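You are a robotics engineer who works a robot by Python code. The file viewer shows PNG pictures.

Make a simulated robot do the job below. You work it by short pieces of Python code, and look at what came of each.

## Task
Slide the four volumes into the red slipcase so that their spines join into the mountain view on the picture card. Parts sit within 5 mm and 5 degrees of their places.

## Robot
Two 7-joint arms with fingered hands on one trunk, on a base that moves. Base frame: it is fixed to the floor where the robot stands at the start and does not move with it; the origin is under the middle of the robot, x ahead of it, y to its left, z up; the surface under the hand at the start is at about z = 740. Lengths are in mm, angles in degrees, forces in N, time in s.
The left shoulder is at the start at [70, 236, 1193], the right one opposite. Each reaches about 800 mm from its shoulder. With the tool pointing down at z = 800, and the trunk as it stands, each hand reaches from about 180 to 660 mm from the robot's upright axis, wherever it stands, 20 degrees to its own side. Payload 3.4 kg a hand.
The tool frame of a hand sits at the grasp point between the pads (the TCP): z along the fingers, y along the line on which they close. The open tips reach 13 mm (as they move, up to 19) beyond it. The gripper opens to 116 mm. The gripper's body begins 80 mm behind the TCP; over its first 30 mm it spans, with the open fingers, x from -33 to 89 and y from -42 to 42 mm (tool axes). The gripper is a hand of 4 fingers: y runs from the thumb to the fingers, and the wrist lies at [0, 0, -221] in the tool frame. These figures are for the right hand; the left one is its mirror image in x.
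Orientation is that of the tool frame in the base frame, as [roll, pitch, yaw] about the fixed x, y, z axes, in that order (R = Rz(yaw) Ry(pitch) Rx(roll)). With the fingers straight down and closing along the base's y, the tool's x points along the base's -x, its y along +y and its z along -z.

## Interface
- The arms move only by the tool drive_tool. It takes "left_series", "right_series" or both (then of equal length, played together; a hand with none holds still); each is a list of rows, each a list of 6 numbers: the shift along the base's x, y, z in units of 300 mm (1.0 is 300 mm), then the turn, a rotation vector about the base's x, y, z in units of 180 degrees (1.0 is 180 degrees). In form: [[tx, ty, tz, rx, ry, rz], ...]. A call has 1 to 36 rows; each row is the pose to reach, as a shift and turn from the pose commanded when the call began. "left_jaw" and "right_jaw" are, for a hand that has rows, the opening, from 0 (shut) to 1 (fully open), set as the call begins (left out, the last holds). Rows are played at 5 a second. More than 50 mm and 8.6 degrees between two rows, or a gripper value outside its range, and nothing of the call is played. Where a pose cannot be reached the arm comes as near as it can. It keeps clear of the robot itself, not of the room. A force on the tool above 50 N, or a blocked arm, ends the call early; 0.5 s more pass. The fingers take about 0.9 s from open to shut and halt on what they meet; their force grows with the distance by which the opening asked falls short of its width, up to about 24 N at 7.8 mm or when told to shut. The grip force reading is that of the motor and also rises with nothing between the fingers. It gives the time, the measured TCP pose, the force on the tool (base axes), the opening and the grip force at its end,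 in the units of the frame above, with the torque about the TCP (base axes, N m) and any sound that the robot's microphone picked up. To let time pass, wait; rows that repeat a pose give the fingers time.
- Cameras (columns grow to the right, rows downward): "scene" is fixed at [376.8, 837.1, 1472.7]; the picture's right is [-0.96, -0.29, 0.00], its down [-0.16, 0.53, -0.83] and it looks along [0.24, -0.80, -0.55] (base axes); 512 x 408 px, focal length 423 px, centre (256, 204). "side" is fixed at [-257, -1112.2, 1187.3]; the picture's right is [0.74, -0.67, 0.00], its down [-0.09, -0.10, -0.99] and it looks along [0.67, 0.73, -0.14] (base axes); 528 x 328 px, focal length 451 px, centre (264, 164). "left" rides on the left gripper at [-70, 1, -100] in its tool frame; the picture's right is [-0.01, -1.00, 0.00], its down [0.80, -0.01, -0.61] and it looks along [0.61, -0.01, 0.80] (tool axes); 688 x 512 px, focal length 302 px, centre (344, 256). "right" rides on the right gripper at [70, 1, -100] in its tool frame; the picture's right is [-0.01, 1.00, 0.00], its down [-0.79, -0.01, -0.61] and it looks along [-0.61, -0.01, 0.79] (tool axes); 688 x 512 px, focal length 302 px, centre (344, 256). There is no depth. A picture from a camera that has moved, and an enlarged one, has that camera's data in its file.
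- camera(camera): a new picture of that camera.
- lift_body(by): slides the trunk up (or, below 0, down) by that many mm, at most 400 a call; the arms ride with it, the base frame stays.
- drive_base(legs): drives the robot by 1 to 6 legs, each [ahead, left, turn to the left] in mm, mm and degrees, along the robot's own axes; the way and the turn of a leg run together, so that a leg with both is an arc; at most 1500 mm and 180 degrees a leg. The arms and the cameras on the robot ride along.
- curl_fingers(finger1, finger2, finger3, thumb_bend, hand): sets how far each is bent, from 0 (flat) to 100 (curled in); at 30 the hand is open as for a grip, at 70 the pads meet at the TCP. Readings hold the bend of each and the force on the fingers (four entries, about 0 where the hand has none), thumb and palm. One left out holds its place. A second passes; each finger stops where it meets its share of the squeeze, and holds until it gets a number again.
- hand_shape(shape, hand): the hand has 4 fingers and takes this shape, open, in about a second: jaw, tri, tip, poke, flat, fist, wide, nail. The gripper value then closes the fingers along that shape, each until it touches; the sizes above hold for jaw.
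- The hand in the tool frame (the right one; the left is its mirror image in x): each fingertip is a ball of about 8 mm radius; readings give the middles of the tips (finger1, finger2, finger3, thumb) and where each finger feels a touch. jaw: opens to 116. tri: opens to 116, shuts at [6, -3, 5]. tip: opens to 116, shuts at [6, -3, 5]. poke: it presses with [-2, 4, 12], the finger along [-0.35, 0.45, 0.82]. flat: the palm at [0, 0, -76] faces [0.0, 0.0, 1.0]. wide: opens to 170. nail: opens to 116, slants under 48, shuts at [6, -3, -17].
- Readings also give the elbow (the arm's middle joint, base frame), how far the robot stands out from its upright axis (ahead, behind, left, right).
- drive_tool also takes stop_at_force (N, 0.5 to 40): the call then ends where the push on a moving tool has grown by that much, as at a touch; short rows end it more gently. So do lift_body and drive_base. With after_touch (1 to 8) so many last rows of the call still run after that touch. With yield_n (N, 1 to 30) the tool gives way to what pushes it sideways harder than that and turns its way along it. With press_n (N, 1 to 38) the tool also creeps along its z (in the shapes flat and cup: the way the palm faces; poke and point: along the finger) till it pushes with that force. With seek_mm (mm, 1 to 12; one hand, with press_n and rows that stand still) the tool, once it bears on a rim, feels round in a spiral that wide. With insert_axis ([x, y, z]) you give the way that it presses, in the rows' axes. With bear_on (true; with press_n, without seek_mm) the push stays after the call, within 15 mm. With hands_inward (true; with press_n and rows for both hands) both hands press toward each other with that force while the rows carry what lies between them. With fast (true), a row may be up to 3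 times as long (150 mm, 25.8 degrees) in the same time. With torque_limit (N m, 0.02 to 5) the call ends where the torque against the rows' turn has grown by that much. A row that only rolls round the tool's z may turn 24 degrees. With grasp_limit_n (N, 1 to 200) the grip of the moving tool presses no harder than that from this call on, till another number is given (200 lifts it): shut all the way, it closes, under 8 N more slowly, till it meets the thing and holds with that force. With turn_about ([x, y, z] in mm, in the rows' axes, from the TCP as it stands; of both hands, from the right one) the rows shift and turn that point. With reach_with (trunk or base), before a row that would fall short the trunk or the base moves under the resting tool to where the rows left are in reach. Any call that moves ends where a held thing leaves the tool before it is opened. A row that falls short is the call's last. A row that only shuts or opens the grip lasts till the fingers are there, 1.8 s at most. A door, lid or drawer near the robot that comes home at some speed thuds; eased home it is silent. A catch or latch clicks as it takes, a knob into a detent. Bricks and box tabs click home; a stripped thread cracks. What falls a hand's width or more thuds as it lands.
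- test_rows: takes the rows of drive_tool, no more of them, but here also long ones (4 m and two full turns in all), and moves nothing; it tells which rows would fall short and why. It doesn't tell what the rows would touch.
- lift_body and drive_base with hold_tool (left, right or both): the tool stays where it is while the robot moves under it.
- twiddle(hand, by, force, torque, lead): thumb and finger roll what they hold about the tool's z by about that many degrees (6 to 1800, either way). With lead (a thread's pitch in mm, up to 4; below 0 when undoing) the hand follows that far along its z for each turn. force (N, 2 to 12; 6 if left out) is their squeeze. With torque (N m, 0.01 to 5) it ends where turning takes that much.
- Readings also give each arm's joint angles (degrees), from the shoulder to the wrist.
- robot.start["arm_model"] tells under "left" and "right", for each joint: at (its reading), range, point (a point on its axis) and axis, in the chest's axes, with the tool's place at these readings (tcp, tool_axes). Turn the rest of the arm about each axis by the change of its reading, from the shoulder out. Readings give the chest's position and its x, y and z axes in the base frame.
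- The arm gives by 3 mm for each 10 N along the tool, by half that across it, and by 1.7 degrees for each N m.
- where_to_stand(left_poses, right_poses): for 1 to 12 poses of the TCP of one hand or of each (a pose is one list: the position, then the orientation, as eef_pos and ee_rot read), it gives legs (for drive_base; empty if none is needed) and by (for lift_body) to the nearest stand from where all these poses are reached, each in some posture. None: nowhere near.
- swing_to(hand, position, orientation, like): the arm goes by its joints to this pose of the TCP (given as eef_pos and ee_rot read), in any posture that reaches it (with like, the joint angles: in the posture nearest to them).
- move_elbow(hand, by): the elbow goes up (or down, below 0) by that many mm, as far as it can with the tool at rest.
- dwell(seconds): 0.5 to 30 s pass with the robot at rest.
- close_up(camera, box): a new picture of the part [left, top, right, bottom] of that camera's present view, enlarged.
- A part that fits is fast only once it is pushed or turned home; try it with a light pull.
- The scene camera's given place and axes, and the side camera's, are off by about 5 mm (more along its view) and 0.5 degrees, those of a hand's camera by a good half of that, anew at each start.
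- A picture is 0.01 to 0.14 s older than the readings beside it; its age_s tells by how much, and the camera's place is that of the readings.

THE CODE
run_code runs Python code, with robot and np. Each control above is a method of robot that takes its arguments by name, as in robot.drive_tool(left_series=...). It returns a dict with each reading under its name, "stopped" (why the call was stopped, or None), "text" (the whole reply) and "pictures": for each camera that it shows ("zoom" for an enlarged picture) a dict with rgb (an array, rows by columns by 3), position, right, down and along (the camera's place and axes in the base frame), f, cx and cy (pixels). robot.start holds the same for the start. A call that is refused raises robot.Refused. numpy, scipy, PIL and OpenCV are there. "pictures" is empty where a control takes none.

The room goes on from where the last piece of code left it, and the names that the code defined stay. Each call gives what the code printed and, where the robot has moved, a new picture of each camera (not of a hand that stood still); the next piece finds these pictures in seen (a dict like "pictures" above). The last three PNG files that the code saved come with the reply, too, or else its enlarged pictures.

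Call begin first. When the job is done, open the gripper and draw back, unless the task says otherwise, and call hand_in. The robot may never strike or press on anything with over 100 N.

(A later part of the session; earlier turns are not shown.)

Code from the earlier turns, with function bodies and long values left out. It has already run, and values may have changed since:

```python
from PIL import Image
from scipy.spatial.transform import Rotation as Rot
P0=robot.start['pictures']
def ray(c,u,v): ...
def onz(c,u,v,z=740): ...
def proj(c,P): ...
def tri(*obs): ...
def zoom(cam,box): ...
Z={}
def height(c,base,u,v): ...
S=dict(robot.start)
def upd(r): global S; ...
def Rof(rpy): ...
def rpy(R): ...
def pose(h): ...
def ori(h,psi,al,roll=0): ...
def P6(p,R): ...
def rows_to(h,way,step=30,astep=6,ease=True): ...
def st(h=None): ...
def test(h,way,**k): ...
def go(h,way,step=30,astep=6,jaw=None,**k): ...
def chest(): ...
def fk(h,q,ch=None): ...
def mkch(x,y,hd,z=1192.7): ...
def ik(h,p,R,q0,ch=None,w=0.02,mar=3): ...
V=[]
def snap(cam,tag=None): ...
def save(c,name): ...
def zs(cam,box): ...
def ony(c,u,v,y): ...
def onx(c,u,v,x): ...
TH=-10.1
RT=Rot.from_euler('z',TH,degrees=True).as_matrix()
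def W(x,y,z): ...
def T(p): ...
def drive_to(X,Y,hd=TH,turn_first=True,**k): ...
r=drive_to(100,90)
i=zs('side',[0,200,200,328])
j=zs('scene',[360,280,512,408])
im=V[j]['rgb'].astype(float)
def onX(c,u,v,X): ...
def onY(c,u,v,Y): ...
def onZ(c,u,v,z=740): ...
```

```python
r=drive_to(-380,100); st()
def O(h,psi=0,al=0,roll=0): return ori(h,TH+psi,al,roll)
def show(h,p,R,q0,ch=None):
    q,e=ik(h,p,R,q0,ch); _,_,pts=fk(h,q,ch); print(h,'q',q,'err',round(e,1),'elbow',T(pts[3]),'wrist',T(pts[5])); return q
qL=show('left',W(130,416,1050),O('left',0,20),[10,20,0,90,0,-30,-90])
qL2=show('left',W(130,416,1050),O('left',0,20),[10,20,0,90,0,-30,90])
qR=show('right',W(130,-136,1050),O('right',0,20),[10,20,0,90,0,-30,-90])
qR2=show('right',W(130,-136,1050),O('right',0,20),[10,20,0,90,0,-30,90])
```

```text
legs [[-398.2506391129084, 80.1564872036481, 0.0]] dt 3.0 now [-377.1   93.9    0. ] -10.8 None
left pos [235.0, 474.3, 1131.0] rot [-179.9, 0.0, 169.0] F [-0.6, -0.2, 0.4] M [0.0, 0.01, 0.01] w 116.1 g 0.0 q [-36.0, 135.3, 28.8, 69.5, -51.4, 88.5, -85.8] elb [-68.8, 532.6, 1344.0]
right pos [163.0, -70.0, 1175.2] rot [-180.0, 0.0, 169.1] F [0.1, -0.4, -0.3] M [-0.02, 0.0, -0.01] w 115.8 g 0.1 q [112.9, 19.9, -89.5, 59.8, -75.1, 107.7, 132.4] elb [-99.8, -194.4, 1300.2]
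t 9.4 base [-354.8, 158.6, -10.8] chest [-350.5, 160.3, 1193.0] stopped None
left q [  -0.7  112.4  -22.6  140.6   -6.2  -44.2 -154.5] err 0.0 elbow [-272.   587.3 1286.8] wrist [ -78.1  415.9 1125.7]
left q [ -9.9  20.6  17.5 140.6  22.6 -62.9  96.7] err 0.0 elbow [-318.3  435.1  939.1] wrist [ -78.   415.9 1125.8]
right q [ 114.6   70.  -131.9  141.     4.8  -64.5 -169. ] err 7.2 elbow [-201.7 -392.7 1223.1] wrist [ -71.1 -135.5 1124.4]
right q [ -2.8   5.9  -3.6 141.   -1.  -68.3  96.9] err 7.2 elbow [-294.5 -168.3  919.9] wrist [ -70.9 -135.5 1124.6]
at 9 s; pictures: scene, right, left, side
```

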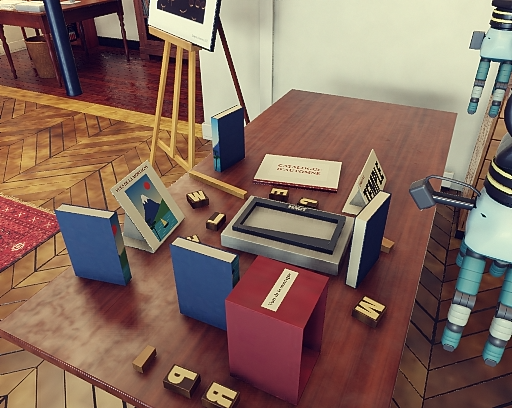

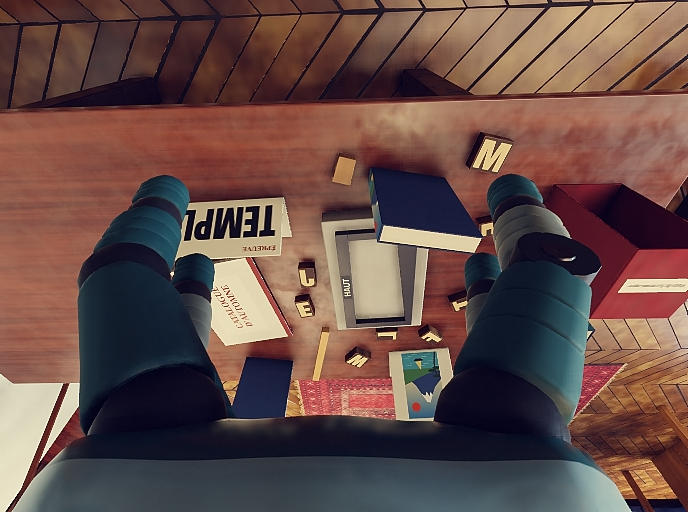

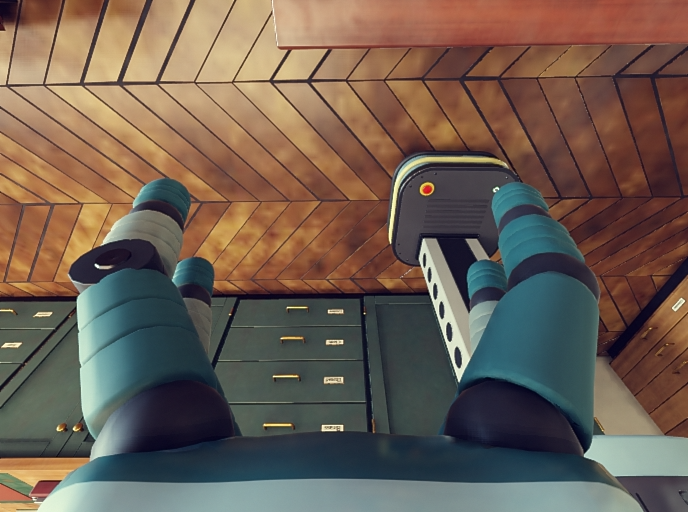

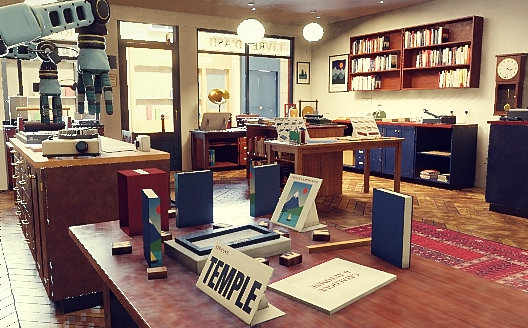

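```python
iR=snap('right'); iL=snap('left')
i=zs('right',[0,40,520,130]); im=V[i]['rgb'].astype(float); Image.fromarray((255*(im/255)**0.5).astype('uint8')).save('a.png')
j=zs('left',[370,135,540,275]); save(V[j],'b')
print('legs',[onZ(V[iR],*p,0) for p in [(404,70),(427,68),(403,96),(143,78),(158,78),(160,103)]])
print('leg tops',[onX(V[iR],*p,250) for p in [(430,95),(476,94),(20,108),(60,107)]])
b=T([*S['robot x, y, heading'][:2],0]); print('base c',b)
for z in (150,224):
    print([onZ(V[iL],*p,z)-b for p in [(450,152),(389,215),(396,175),(412,154),(490,153),(405,263),(422,238),(478,238)]])
```

```text
view 12
view 13
legs [array([234.3, 172.3,   0. ]), array([230. , 254.3,   0. ]), array([318.4, 176.7,   0. ]), array([ 237.6, -780.7,    0. ]), array([ 238.8, -725.7,    0. ]), array([ 321.4, -751. ,    0. ])]
leg tops [array([250. , 179.8, 397.2]), array([250. , 297.4, 399.4]), array([ 250. , -871.3,  432.7]), array([ 250. , -767.3,  432.8])]
base c [-377.1   93.9    0. ]
[array([231.3,  38.2, 150. ]), array([-23.7, 234.1, 150. ]), array([146.8, 222.3, 150. ]), array([225. , 172.8, 150. ]), array([ 226.9, -105.4,  150. ]), array([-275.3,  139.6,  150. ]), array([-137.6,   82.5,  150. ]), array([-139.1, -158.7,  150. ])]
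[array([256.2,  63.9, 224. ]), array([ 18.6, 246.4, 224. ]), array([177.4, 235.4, 224. ]), array([250.3, 189.2, 224. ]), array([252. , -69.9, 224. ]), array([-215.8,  158.4,  224. ]), array([-87.6, 105.1, 224. ]), array([ -89. , -119.5,  224. ])]
at 9 s; pictures: a.png, b.png
```

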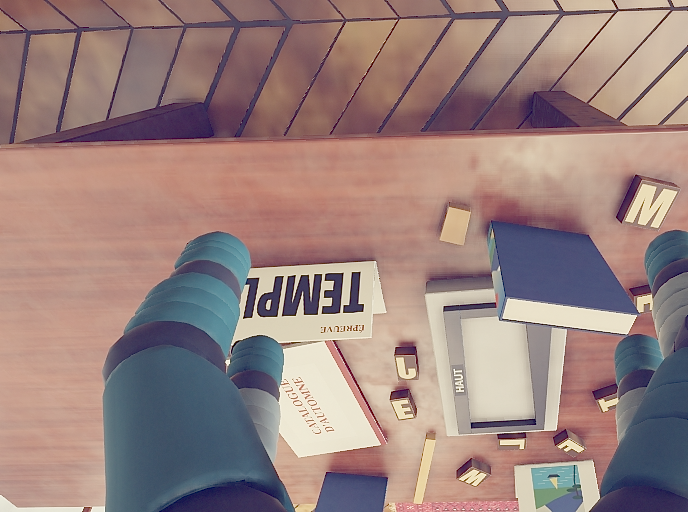

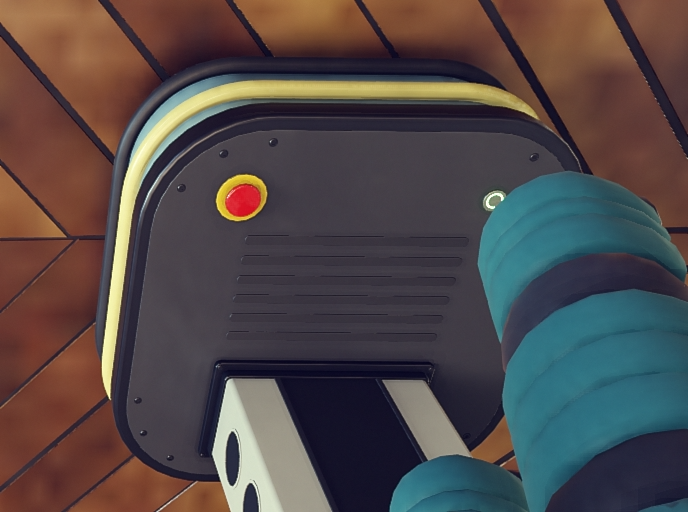

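```python
r=drive_to(-270,440); 
def TP(h): p,R=pose(h); return T(p)
print(TP('right'),TP('left'),rpy(O('right',180,90)))
test('right',[(W(170,400,1020),O('right',180,90))])
```

```text
legs [[0, 0, 0.6999999999999886], [107.11489101311926, 346.07791007349135, 0.0]] dt 3.2 now [-269.1  439.7    0. ] -10.0 None
[ 281.6  312.8 1173.2] [ 251.6  860.4 1128.5] [180.    0.  169.9]
every row is in reach
right fingertips at the last pose, as now bent (base frame): [[229.0, 430.0, 1016.0], [266.0, 424.0, 1016.0], [243.0, 294.0, 1015.0], [205.0, 300.0, 1015.0]]
at 13 s; pictures: scene, right, left, side
```

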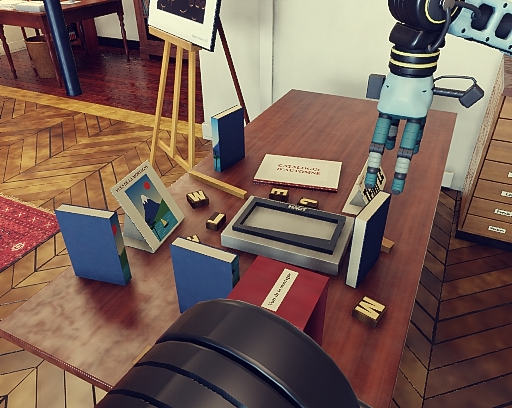

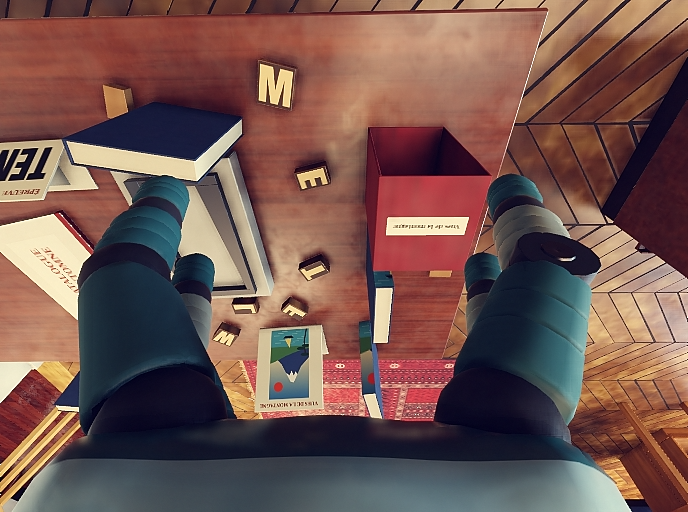

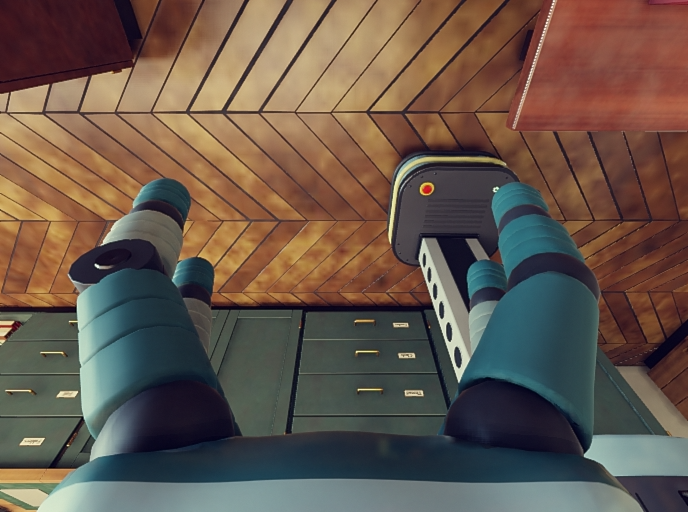

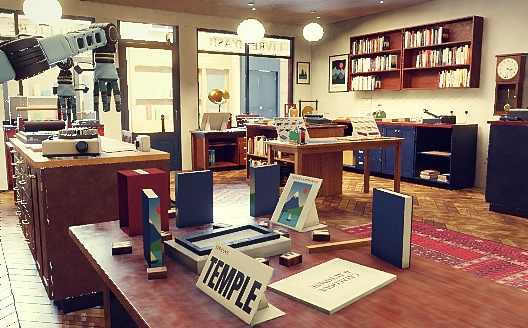

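```python
iv=zs('right',[340,105,520,285])
r=upd(robot.lift_body(by=-150))
r=go('right',[(W(170,416,960),O('right',180,90))]); st('right'); print(TP('right'))
i0=snap('right'); print(i0)
c=V[i0]
print([proj(c,W(344,y,z)) for y in (353,480) for z in (740,950)])
```

```text
view 14
right pos [239.5, 375.6, 961.2] rot [-179.9, -0.1, 169.8] F [0.2, 0.3, 0.6] M [0.02, -0.08, -0.02] w 115.8 g 0.1 q [109.6, 20.8, -88.3, 91.9, -71.3, 97.9, 162.7] elb [73.2, 123.3, 1130.2]
t 17.6 base [-187.8, 480.1, -10.0] chest [-183.7, 480.8, 1043.2] stopped None
[169.9 411.8 961.2]
15
[array([300.9, 256.7]), array([270.2, 419.3]), array([395.9, 255.9]), array([432.3, 418.6])]
at 18 s; pictures: scene, right, left, side, 050_zoom.png
```

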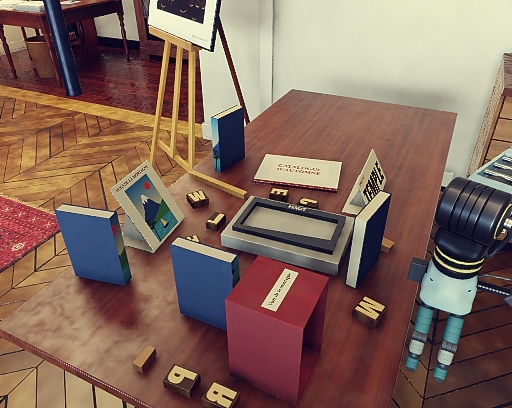

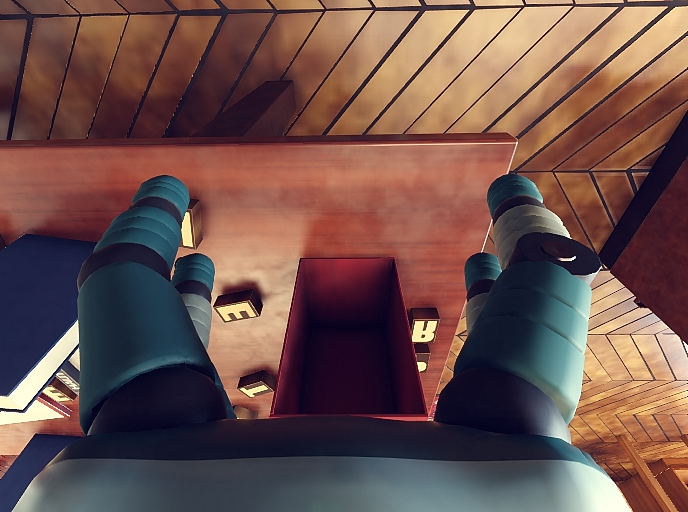

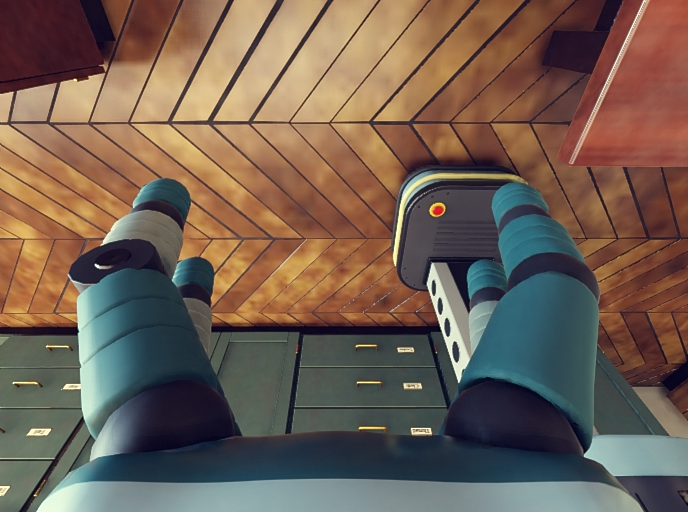

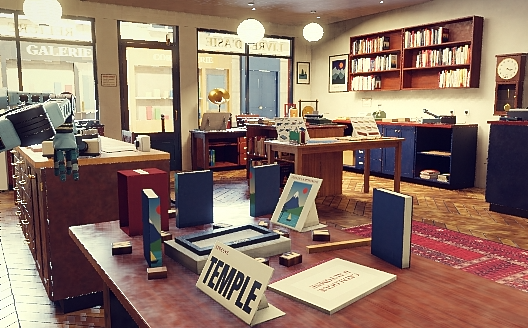

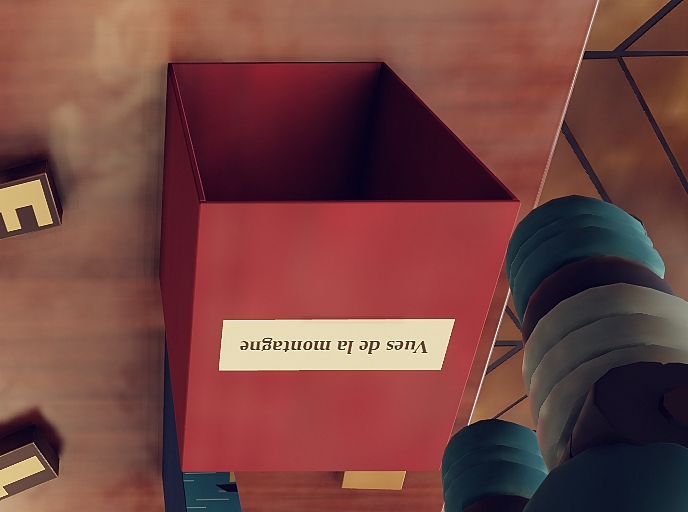

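```python
def gam(i,name,g=0.55,sc=1):
    im=V[i]['rgb'].astype(float); im=Image.fromarray((255*(im/255)**g).astype('uint8'))
    if sc!=1: im=im.resize((im.width*sc,im.height*sc),Image.BICUBIC)
    im.save(name+'.png')
a=zs('right',[288,225,408,305]); gam(a,'a')
b=zs('right',[255,370,365,440]); gam(b,'b')
c_=zs('right',[345,370,455,440]); gam(c_,'c')
```

```text
view 16
view 17
view 18
at 18 s; pictures: a.png, b.png, c.png
```

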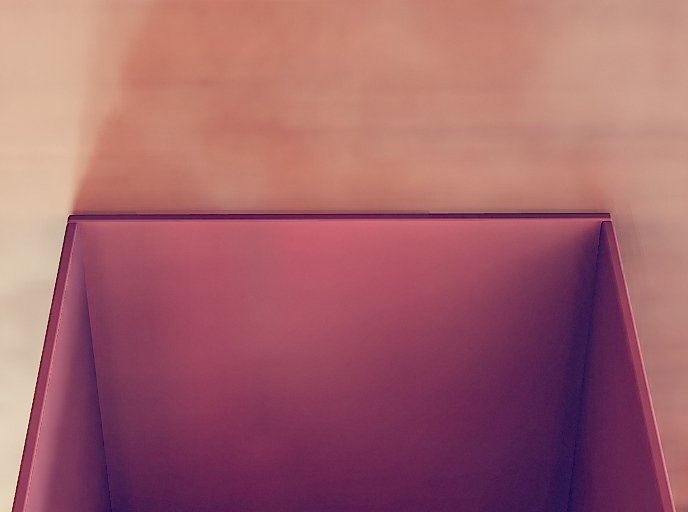

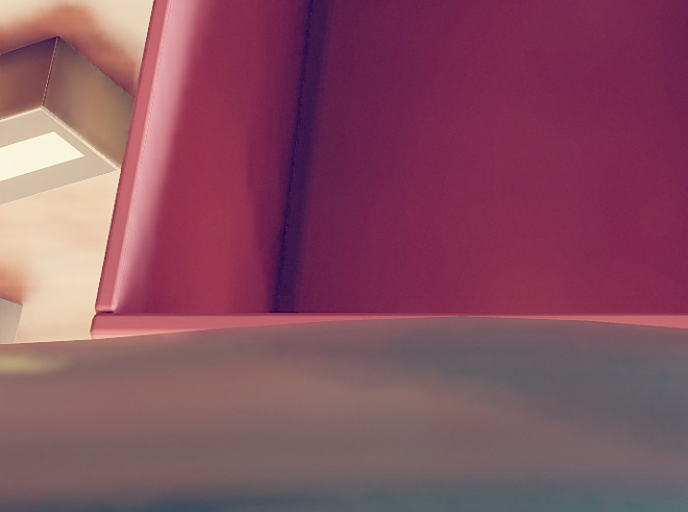

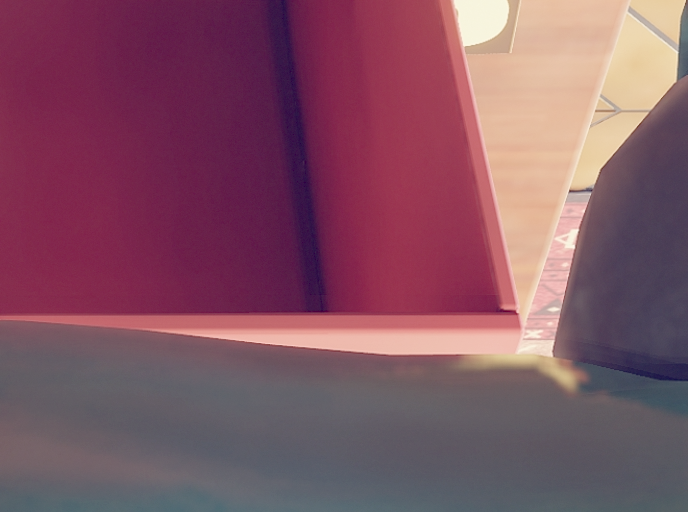

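```python
def triT(*obs):
    X,e=tri(*[(V[i],u,v) for i,u,v in obs]); return T(X),e
print('bottom right',triT((16,68,215),(14,168,63)))
print('bottom left',triT((16,610,212),(14,384,62)))
print('top right',triT((17,91,331),(14,201,203)))
print('top left',triT((18,521,328),(14,520,202)))
X=345
print('bot',[onX(V[16],*p,X) for p in [(68,215),(77,222),(602,221),(610,212),(340,213.5),(340,220)]])
print('top',[onX(V[17],*p,X) for p in [(96,312),(113,312),(91,331)]],[onX(V[18],*p,X) for p in [(500,311),(518,311),(521,328),(400,313),(400,328)]])
print('back top',[onZ(V[14],*p,949) for p in [(183,471),(440,470)]])
# book A thickness/length from the left zoom at start
a=[onZ(Z['AL'],*p,940) for p in [(359,203),(283,298),(610,444),(690,367)]]; print(a,[np.linalg.norm(a[i]-a[(i+1)%4]) for i in range(4)])
print('A right cam',[onZ(V[iR],*p,940) for p in [(378,240),(382,226),(481,237),(474,252)]])
print('D',[onZ(V[7],*p,940) for p in [(215,322),(294,330),(293,339),(212,332)]],[onZ(V[7],*p,740) for p in [(243,251),(306,259)]])
print('C',[onZ(V[7],*p,940) for p in [(643,299),(663,297),(633,349),(618,350)]])
print('B',[onZ(V[6],*p,940) for p in [(387,136),(419,136),(398,0),(435,0)]])
```

```text
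bottom right (array([345.4, 351.2, 740.4]), [0.4, 0.4])
bottom left (array([346.2, 477.8, 740. ]), [0.4, 0.4])
top right (array([345.8, 351.5, 947.4]), [0.2, 0.2])
top left (array([346.8, 477.6, 947. ]), [0.4, 0.4])
bot [array([345. , 351.7, 741.3]), array([345. , 354.1, 744. ]), array([345. , 475.5, 745.1]), array([345. , 477.8, 741.7]), array([345. , 415.1, 741.5]), array([345. , 415.1, 744. ])]
top [array([345. , 352.1, 945.5]), array([345. , 354.2, 945.5]), array([345. , 351.9, 947.8])] [array([345. , 475.3, 945.8]), array([345. , 477.6, 945.8]), array([345. , 477.5, 947.9]), array([345. , 462.6, 946. ]), array([345. , 462.2, 947.9])]
back top [array([482.1, 350.7, 949. ]), array([482.6, 476. , 949. ])]
[array([354.9, 140.8, 940. ]), array([326.5, 145.6, 940. ]), array([302.4,   8.9, 940. ]), array([330.2,   5.9, 940. ])] [np.float64(28.796333254388976), np.float64(138.83521923502929), np.float64(27.99373518900282), np.float64(137.1876901809205)]
A right cam [array([330.1,   2. , 940. ]), array([308.3,   6.2, 940. ]), array([328.2, 138. , 940. ]), array([352.8, 134.6, 940. ])]
D [array([ 880.7, -336.7,  940. ]), array([ 902.8, -208.1,  940. ]), array([ 927. , -212.7,  940. ]), array([ 906.2, -348.8,  940. ])] [array([ 881.3, -344.1,  740. ]), array([ 905.3, -208.4,  740. ])]
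C [array([836.5, 339.3, 940. ]), array([832.5, 367.4, 940. ]), array([963.4, 394.5, 940. ]), array([966.1, 369.3, 940. ])]
B [array([522.5, 387. , 940. ]), array([522.6, 357.3, 940. ]), array([618.9, 387.6, 940. ]), array([619. , 360.4, 940. ])]
at 18 s; pictures: none, as the robot has not moved
```

```python
p=W(270,800,980);R=O('left',0,10)
q=show('left',p,R,[0,15,0,120,0,-45,90])
r=upd(robot.swing_to(hand='left',position=[float(x) for x in p],orientation=[float(x) for x in rpy(R)],like=[float(x) for x in q])); st(); print(TP('left'))
```

```text
left q [  2.9  23.6  21.7 133.9  30.4 -60.9  92.2] err 0.0 elbow [-158.8  795.2  798.3] wrist [  52.   799.9 1018.5]
left pos [406.5, 739.8, 979.2] rot [179.7, 80.1, 169.6] F [-0.7, -0.1, -0.2] M [-0.02, 0.03, 0.03] w 116.1 g 0.1 q [-31.3, 71.7, 32.7, 134.5, 19.3, -39.4, 149.1] elb [-43.7, 963.2, 965.2]
right pos [239.4, 375.5, 961.4] rot [-179.9, -0.1, 169.8] F [0.0, 0.5, -1.0] M [-0.01, -0.01, 0.01] w 115.8 g 0.1 q [109.8, 20.7, -88.2, 91.6, -71.1, 98.1, 162.5] elb [74.6, 121.8, 1131.5]
t 21.3 base [-187.8, 480.1, -10.0] chest [-184.8, 481.5, 1040.9] stopped None
[270.5 799.6 979.2]
at 21 s; pictures: scene, left, side
```

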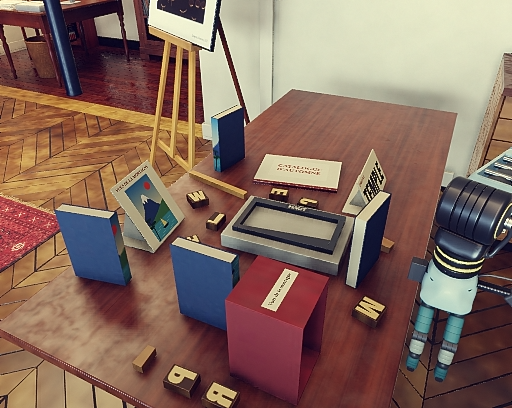

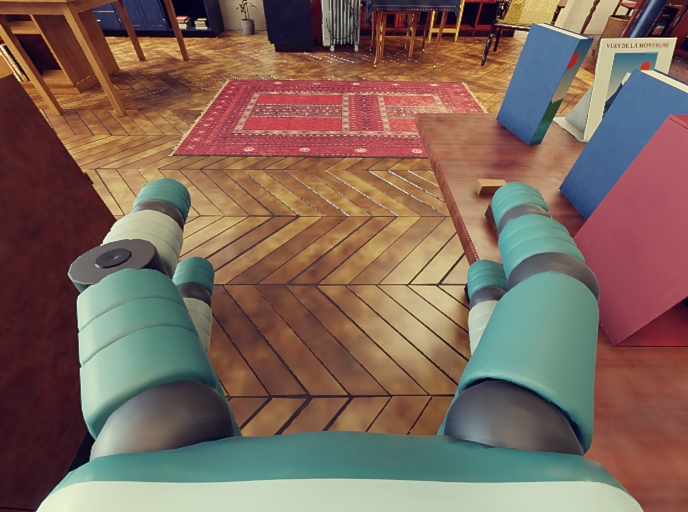

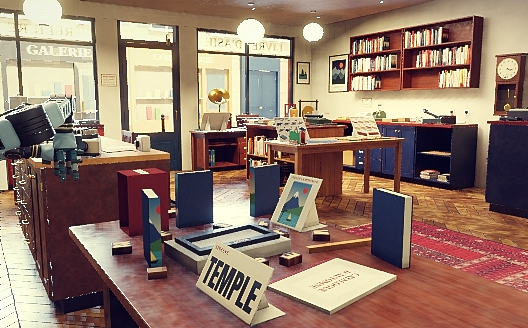

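```python
r=upd(robot.lift_body(by=152))
r=drive_to(-200,540)
r=go('right',[(W(330,365,1090),O('right',0,65,180))]); st('right'); print(TP('right'))
r=drive_to(60,540); st()
```

```text
legs [[69.25816804851348, 100.15316875104337, 0.0]] dt 2.0 now [-195.1  541.8    0. ] -10.1 None
right pos [390.2, 301.7, 1091.2] rot [179.9, 25.0, 170.0] F [0.5, -0.7, -0.4] M [0.05, -0.03, -0.02] w 115.8 g 0.0 q [107.9, 48.9, -93.1, 109.3, -97.2, 83.4, 150.7] elb [83.3, 102.5, 1254.0]
t 27.5 base [-97.1, 567.6, -10.1] chest [-97.8, 565.4, 1193.6] stopped None
[ 331.2  365.5 1091.2]
legs [[255.13341250532966, -1.7758958499583386, 0.0]] dt 2.8 now [ 61.6 539.3   0. ] -10.3 None
left pos [744.8, 777.4, 1132.1] rot [-179.9, 80.0, 170.0] F [0.4, 0.6, 0.0] M [-0.01, 0.01, 0.02] w 116.1 g 0.0 q [-31.7, 71.4, 32.9, 134.5, 19.3, -39.3, 148.9] elb [290.4, 1002.9, 1120.2]
right pos [641.6, 255.3, 1090.3] rot [179.9, 25.0, 170.0] F [0.7, -0.1, -0.3] M [-0.01, -0.02, -0.03] w 115.8 g 0.2 q [107.9, 48.9, -93.1, 109.4, -97.3, 83.4, 150.8] elb [334.8, 57.1, 1254.1]
t 30.3 base [155.2, 520.1, -10.3] chest [155.8, 518.8, 1192.8] stopped None
at 30 s; pictures: scene, right, left, side
```

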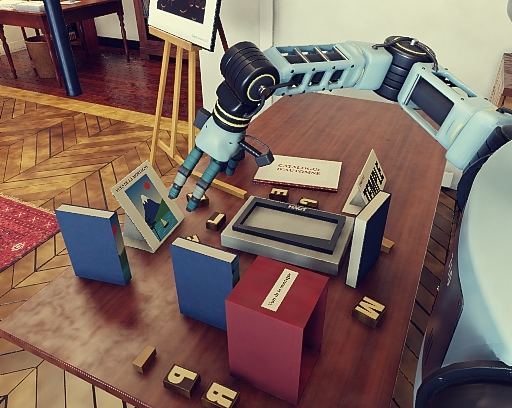

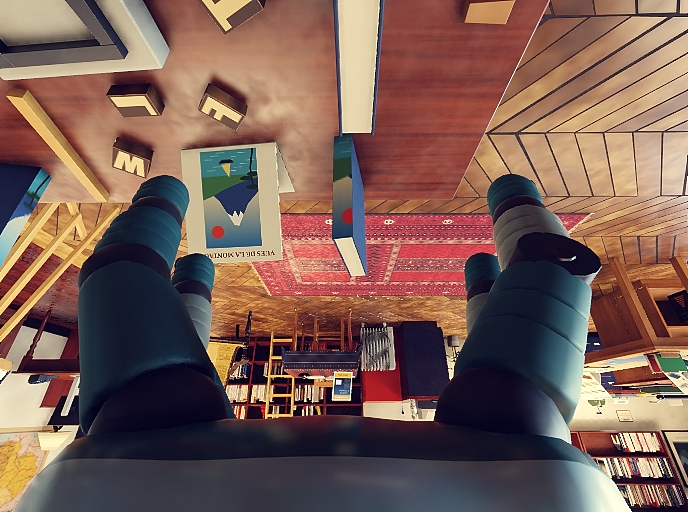

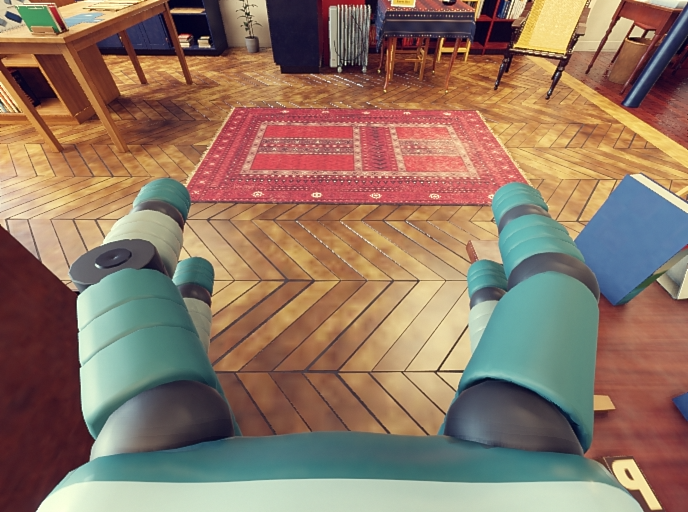

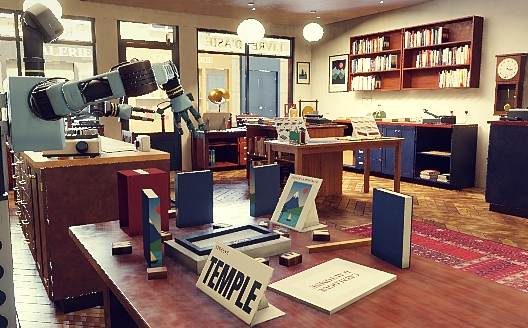

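```python
c1=zs('right',[290,125,410,285]); 
b1=zs('right',[300,0,420,150])
r=drive_to(205,540); st('right'); print(TP('right'))
c2=zs('right',[280,30,440,260])
```

```text
view 19
view 20
legs [[143.409873500354, 1.2435816600351046, 0.0]] dt 1.3 now [203. 539.   0.] -10.2 None
right pos [788.4, 230.0, 1090.0] rot [180.0, 24.8, 170.0] F [0.3, -0.1, 0.1] M [0.01, 0.0, 0.0] w 115.8 g 0.1 q [108.1, 49.2, -93.0, 110.0, -97.2, 83.6, 151.1] elb [479.3, 27.9, 1254.2]
t 31.6 base [294.4, 495.0, -10.2] chest [303.2, 492.6, 1193.4] stopped None
[ 735.8  364.7 1090. ]
view 21
at 32 s; pictures: scene, right, left, side, 065_zoom.png, 066_zoom.png, 068_zoom.png
```

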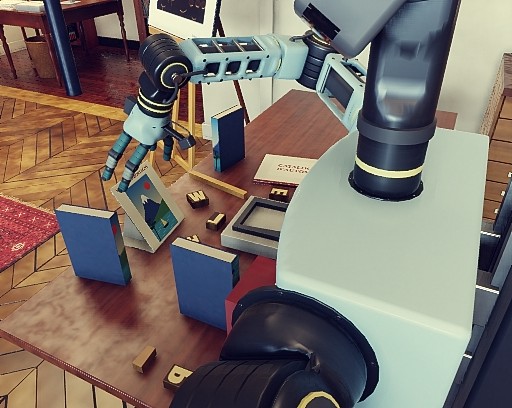

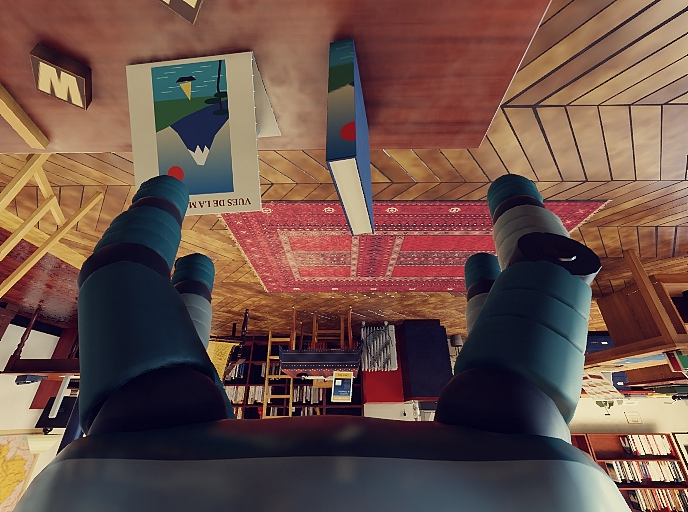

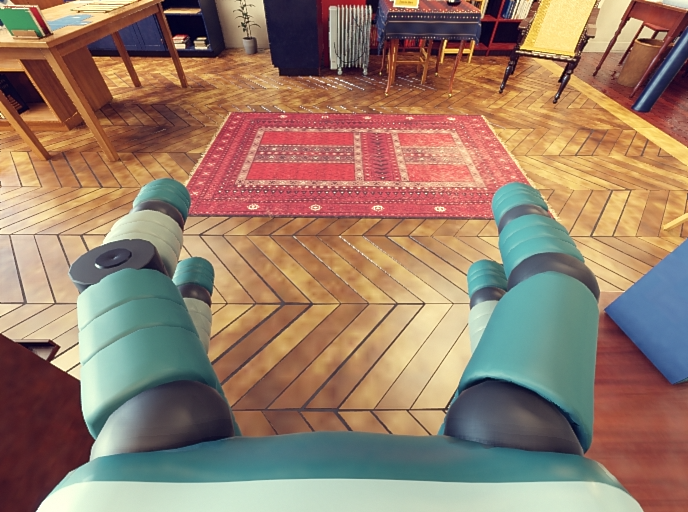

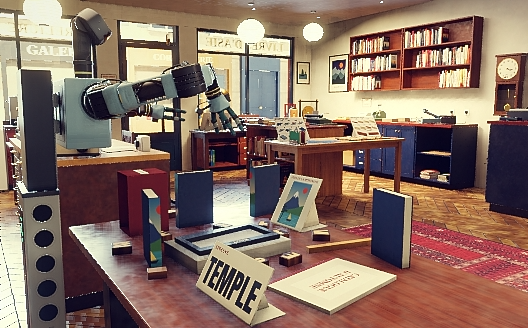

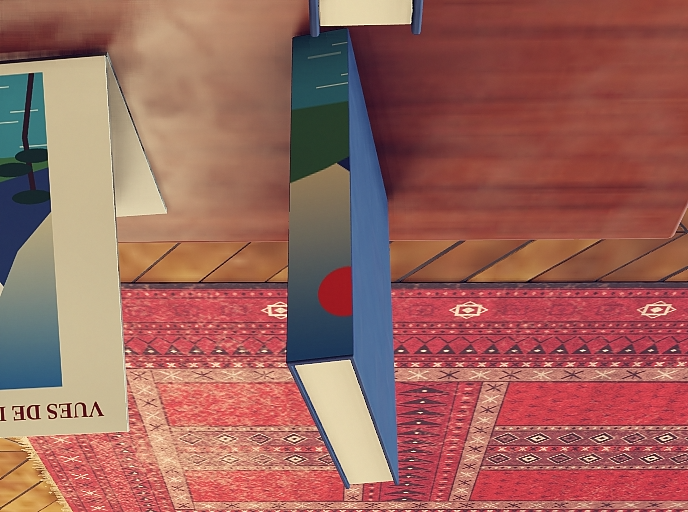

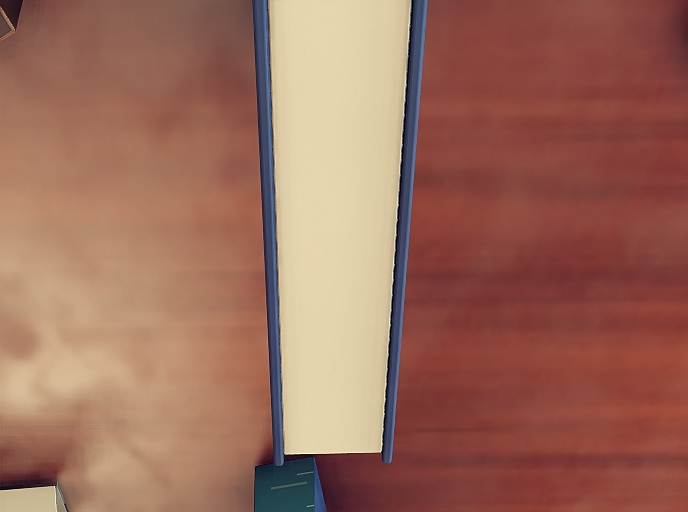

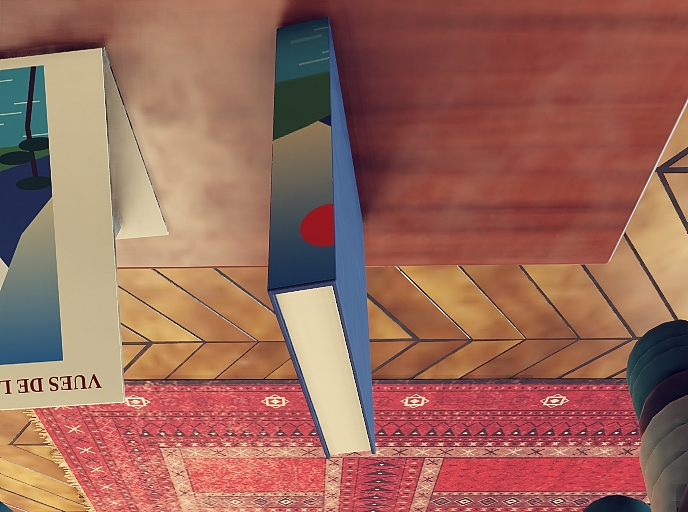

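```python
for a,b in [((287,363),(268,291)),((354,357),(337,281)),((399,484),(375,453)),((346,489),(326,458)),((293,38),(278,28)),((347,29),(328,17))]:
    print(triT((19,*a),(21,*b)),onZ(V[21],*b,940),onZ(V[21],*b,740))
print('B',[onZ(V[20],*p,940) for p in [(275,465),(392,463),(253,0),(429,0)]])
```

```text
(array([839.5, 348.1, 937.7]), [0.3, 0.3]) [837.2 348.5 940. ] [1035.2  332.3  740. ]
(array([833.1, 376.9, 938.8]), [0.4, 0.4]) [832.  377.2 940. ] [1025.   388.4  740. ]
(array([968.1, 404.1, 938.3]), [0.0, 0.0]) [965.4 403.8 940. ] [1285.7  440.3  740. ]
(array([970.2, 375.1, 940.2]), [0.0, 0.0]) [970.6 375.2 940. ] [1295.8  384.3  740. ]
(array([838.1, 348.8, 740.4]), [0.7, 0.7]) [736.4 357.3 940. ] [838.3 349.4 740. ]
(array([832.9, 376.8, 740. ]), [0.5, 0.5]) [733.6 371.5 940. ] [832.9 377.2 740. ]
B [array([664.4, 361.3, 940. ]), array([664. , 390.8, 940. ]), array([567.6, 359.2, 940. ]), array([567.7, 389.1, 940. ])]
at 32 s; pictures: none, as the robot has not moved
```

```python
RC=O('right',11.4,65,180)
def settle(h,p,R,n=1,**k):
    for i in range(n): r=go(h,[(p,R)],**k)
    return r
r=go('right',[(W(890,374,1010),RC)],jaw=0.7); st('right'); print(TP('right'))
r=go('right',[(W(903,376.4,960),RC)],step=20); print(TP('right'))
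```

```text
right pos [938.3, 212.5, 1012.6] rot [-179.9, 25.0, -178.8] F [-0.2, 0.7, 0.1] M [0.02, 0.01, 0.0] w 80.1 g 0.1 q [94.0, 27.4, -93.3, 63.3, -97.1, 67.6, 116.6] elb [552.3, 105.8, 1211.4]
t 33.4 base [294.3, 495.0, -10.2] chest [297.9, 494.6, 1193.4] stopped None
[ 886.5  373.8 1012.6]
[905.  378.1 960.9]
at 35 s; pictures: scene, right, left, side
```

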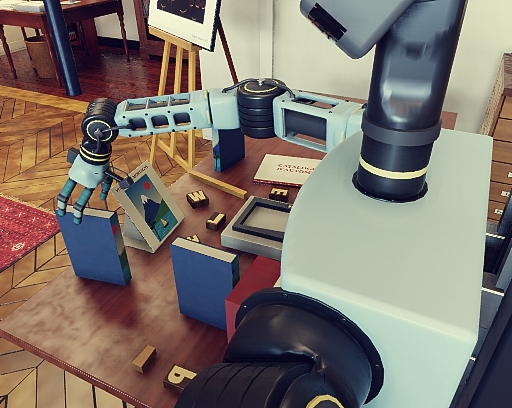

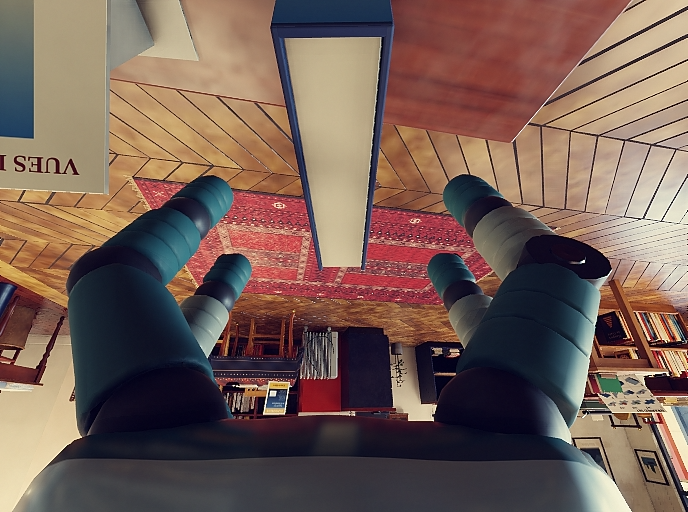

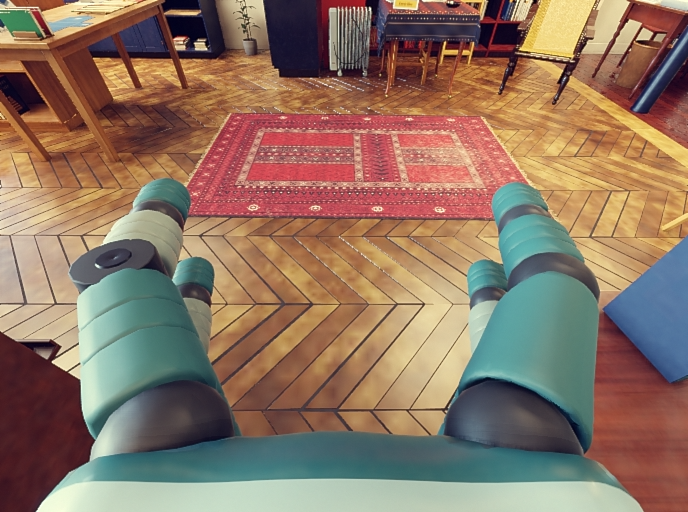

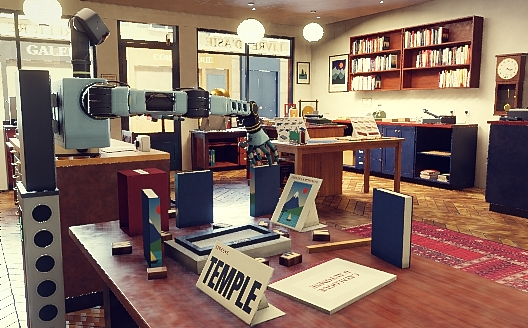

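```python
i=snap('right'); print([onZ(V[i],*p,938.5) for p in [(271,25),(394,22),(318,270),(366,270)]])
r=go('right',[(W(903,376.4,905),RC)],step=12,stop_at_force=4); print(TP('right'))
r=go('right',[(W(903,376.4,905),RC)]); print(TP('right'))
def hold(h,jaw=None,n=1,**k):
    a={h+'_series':[[0,0,0,0,0,0]]*n}
    if jaw is not None: a[h+'_jaw']=jaw
    r=upd(robot.drive_tool(**a,**k))
    if r['stopped']: print('STOPPED',r['stopped'])
    return r
def fing(h): print(h,'w',S[h+'_width'],'g',S[h+'_grasp_force'],'ff',S[h+'_finger forces'],'tips',S[h+'_fingertips'],'F',T(S[h+'_wrist_force']),'M',np.round(T(S[h+'_moment']),2).tolist())
hold('right',jaw=0.36); fing('right')
hold('right',jaw=0.0,n=3,grasp_limit_n=6); fing('right')
r=hold('right',jaw=0.0,n=3,grasp_limit_n=200); fing('right'); print(r['text'])
```

```text
[array([840.5, 349.2, 938.5]), array([834.5, 377.8, 938.5]), array([976. , 375.8, 938.5]), array([970.6, 406.2, 938.5])]
[901.4 376.7 904.6]
[903.7 375.4 902.5]
right w 41.4 g 0.1 ff [0.1, 0.1, 0.0, 0.0, 0.0, 0.0] tips [[18.4, 28.9, 4.7], [-18.3, 28.8, 3.9], [-18.9, -28.8, 3.9], [19.5, -28.6, 4.8]] F [0.7 0.1 1. ] M [-0.02, 0.02, -0.01]
right w 26.9 g 6.2 ff [5.5, 5.4, 4.8, 0.0, 5.8, 0.1] tips [[19.0, 21.5, 3.3], [-18.8, 21.3, 4.0], [-18.3, -19.9, 3.2], [19.1, -19.9, 4.7]] F [0.5 1.4 0.2] M [-0.0, 0.01, 0.02]
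right w 25.8 g 24.3 ff [21.9, 21.4, 20.9, 0.0, 22.3, 0.0] tips [[19.0, 21.5, 3.3], [-19.4, 21.9, 3.0], [-19.9, -18.8, 4.2], [19.0, -19.0, 4.1]] F [-0.6  0.2 -0.9] M [0.02, -0.03, 0.02]
t: 42.7
left_eef_pos: [888.1, 753.1, 1131.8]
left_ee_rot: [-179.9, 79.9, 169.9]
left_wrist_force: [0.0, 0.4, 0.2]
left_mean force: [-0.01, 0.23, 0.11]
left_moment: [-0.02, 0.0, 0.0]
left_width: 116.1
left_grasp_force: 0.0
left_shape: jaw
left_bend: [30.0, 30.0, 30.0, 30.0]
left_finger forces: [0.0, 0.1, 0.1, 0.1, 0.0, 0.0]
left_fingertips: [[-19.6, 65.6, 5.2], [19.3, 65.6, 4.7], [18.6, -66.7, 4.5], [-18.5, -66.2, 4.8]]
left_joint angles: [-31.8, 71.2, 33.1, 134.7, 19.4, -39.3, 148.8]
left_elbow: [433.7, 974.6, 1118.2]
right_eef_pos: [955.5, 210.9, 902.4]
right_ee_rot: [179.8, 25.4, -178.9]
right_wrist_force: [-0.6, 0.3, -0.9]
right_mean force: [0.58, 0.4, 0.26]
right_moment: [0.02, -0.03, 0.02]
right_width: 25.8
right_grasp_force: 24.3
right_shape: jaw
right_bend: [61.0, 61.0, 63.0, 62.0]
right_finger forces: [21.9, 21.4, 20.9, 0.0, 22.3, 0.0]
right_fingertips: [[19.0, 21.5, 3.3], [-19.4, 21.9, 3.0], [-19.9, -18.8, 4.2], [19.0, -19.0, 4.1]]
right_touch: [[18.9, 16.6, 4.1], [-20.0, 15.8, 4.2], [-18.8, -13.6, 3.8], [19.6, -14.0, 4.4]]
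right_joint angles: [83.1, 21.9, -95.3, 52.6, -100.3, 55.9, 113.6]
right_elbow: [566.9, 127.5, 1157.6]
right joints allow a turn about the tool's z of: [60.0, -280.0]
trunk travel left (down, up): [-700.0, 240.0]
robot x, y, heading: [294.3, 495.0, -10.2]
stands out: [734.0, 263.0, 574.0, 377.0]
chest position: [298.6, 493.7, 1194.5]
chest axes: [[0.9843, -0.1765, -0.0034], [0.1765, 0.9843, -0.0008], [0.0035, 0.0002, 1.0]]
stops so far: 1
at 43 s; pictures: scene, right, side
```

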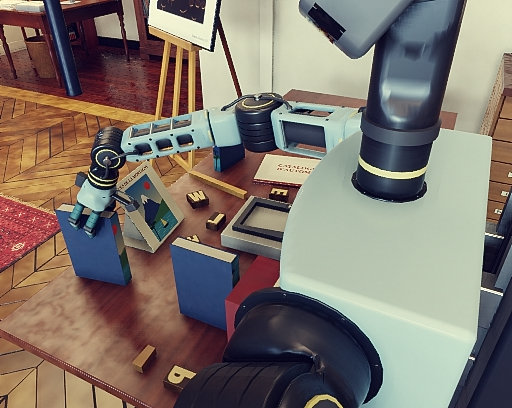

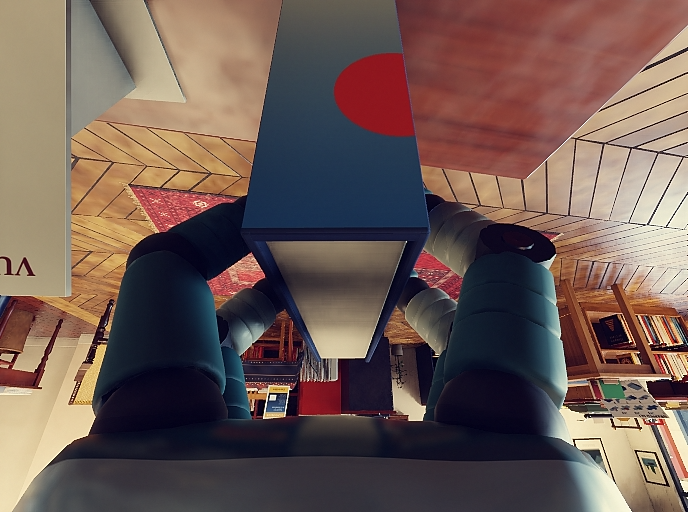

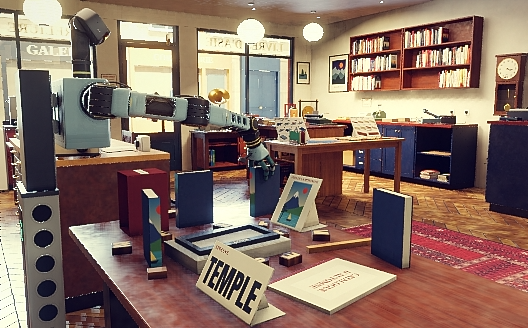

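```python
def rel(h,d,rv=None,**k):
    p,R=pose(h); R2=R if rv is None else Rot.from_rotvec(RT@np.radians(rv)).as_matrix()@R
    return go(h,[(p+RT@np.array(d,float),R2)],**k)
def meanF(h,s=1.0):
    r=upd(robot.dwell(seconds=s)); f=r.get(h+'_mean force',r[h+'_wrist_force']); return np.round(T(f),2).tolist(),np.round(T(r[h+'_moment']),2).tolist()
GC=pose('right')
rel('right',[0,0,20],step=5); print(meanF('right')); fing('right'); st('right')
rel('right',[-40,0,235],step=25); print(TP('right')); fing('right'); st('right')
```

```text
([-0.23, -0.17, -5.6], [0.01, 0.01, -0.02])
right w 25.7 g 23.2 ff [21.7, 21.4, 20.8, 0.0, 22.4, 0.0] tips [[19.0, 21.5, 3.3], [-19.4, 21.9, 3.0], [-19.9, -18.8, 4.2], [19.0, -19.0, 4.1]] F [-0.4 -0.6 -5.8] M [0.01, 0.01, -0.02]
right pos [954.8, 210.1, 924.5] rot [180.0, 25.2, -178.9] F [-0.5, -0.5, -5.8] M [0.01, 0.01, -0.02] w 25.7 g 23.2 q [85.0, 22.5, -94.7, 53.8, -99.7, 58.3, 113.5] elb [570.7, 127.8, 1166.8]
t 45.0 base [294.3, 495.0, -10.2] chest [298.8, 493.4, 1194.5] stopped None
[ 864.3  376.1 1160.1]
right w 25.7 g 24.2 ff [21.9, 21.2, 20.9, 0.0, 22.1, 0.0] tips [[19.0, 21.5, 3.3], [-19.4, 21.9, 3.0], [-19.9, -18.8, 4.2], [19.0, -19.0, 4.1]] F [-0.1  0.3 -5. ] M [-0.03, 0.02, -0.04]
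right pos [916.9, 218.7, 1160.1] rot [180.0, 25.1, -178.9] F [0.0, 0.3, -5.0] M [-0.03, 0.03, -0.04] w 25.7 g 24.2 q [107.0, 26.6, -87.1, 61.9, -91.9, 83.2, 114.7] elb [548.2, 110.4, 1274.6]
t 47.6 base [294.3, 495.0, -10.2] chest [299.2, 494.9, 1196.7] stopped None
at 48 s; pictures: scene, right, side
```

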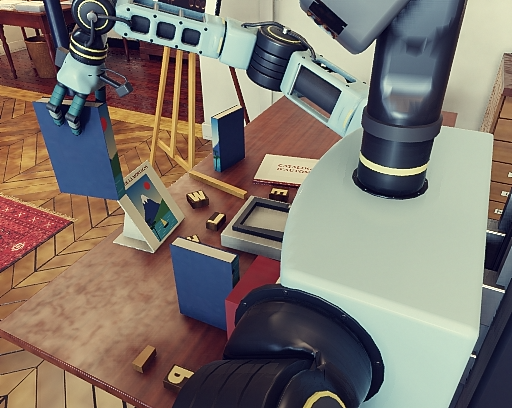

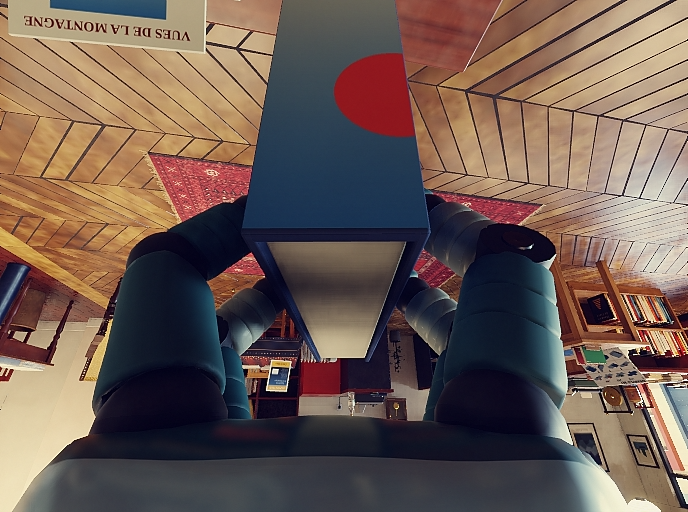

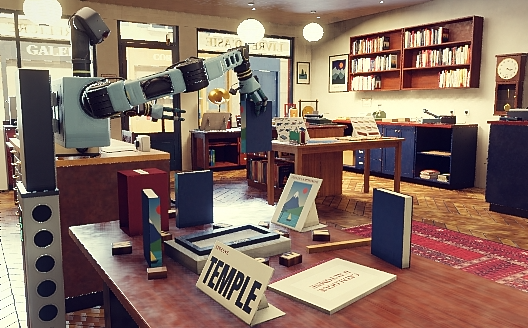

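```python
r=drive_to(-370,540); print(TP('right')); fing('right')
R0=O('right',0,65,180)
r=go('right',[(W(250,369.5,1160),R0)],step=20,astep=4); print(TP('right'))
r=go('right',[(W(250,369.5,1000),R0)],step=20,astep=4); print(TP('right')); st('right')
```

```text
legs [[-572.9337347426557, 0.06054101696477687, 0.0]] dt 4.0 now [-367.   534.5    0. ] -9.8 None
[ 296.6  380.4 1159.6]
right w 26.2 g 24.6 ff [21.5, 21.2, 21.5, 0.1, 21.1, 0.1] tips [[19.0, 21.5, 3.3], [-19.4, 21.9, 3.0], [-19.9, -18.8, 4.2], [19.0, -19.0, 4.1]] F [ 0.2 -0.9 -5.6] M [-0.0, 0.01, -0.01]
[ 246.2  369.8 1159.2]
[ 252.8  369.5 1002.4]
right pos [313.7, 319.4, 1002.4] rot [179.8, 24.7, 169.5] F [-0.1, 0.1, -5.0] M [-0.01, 0.03, 0.01] w 26.2 g 23.7 q [96.5, 38.0, -96.9, 87.5, -104.5, 71.7, 143.6] elb [-33.4, 165.2, 1215.4]
t 54.9 base [-267.6, 590.6, -9.8] chest [-264.1, 593.2, 1193.4] stopped None
at 55 s; pictures: scene, right, left, side
```

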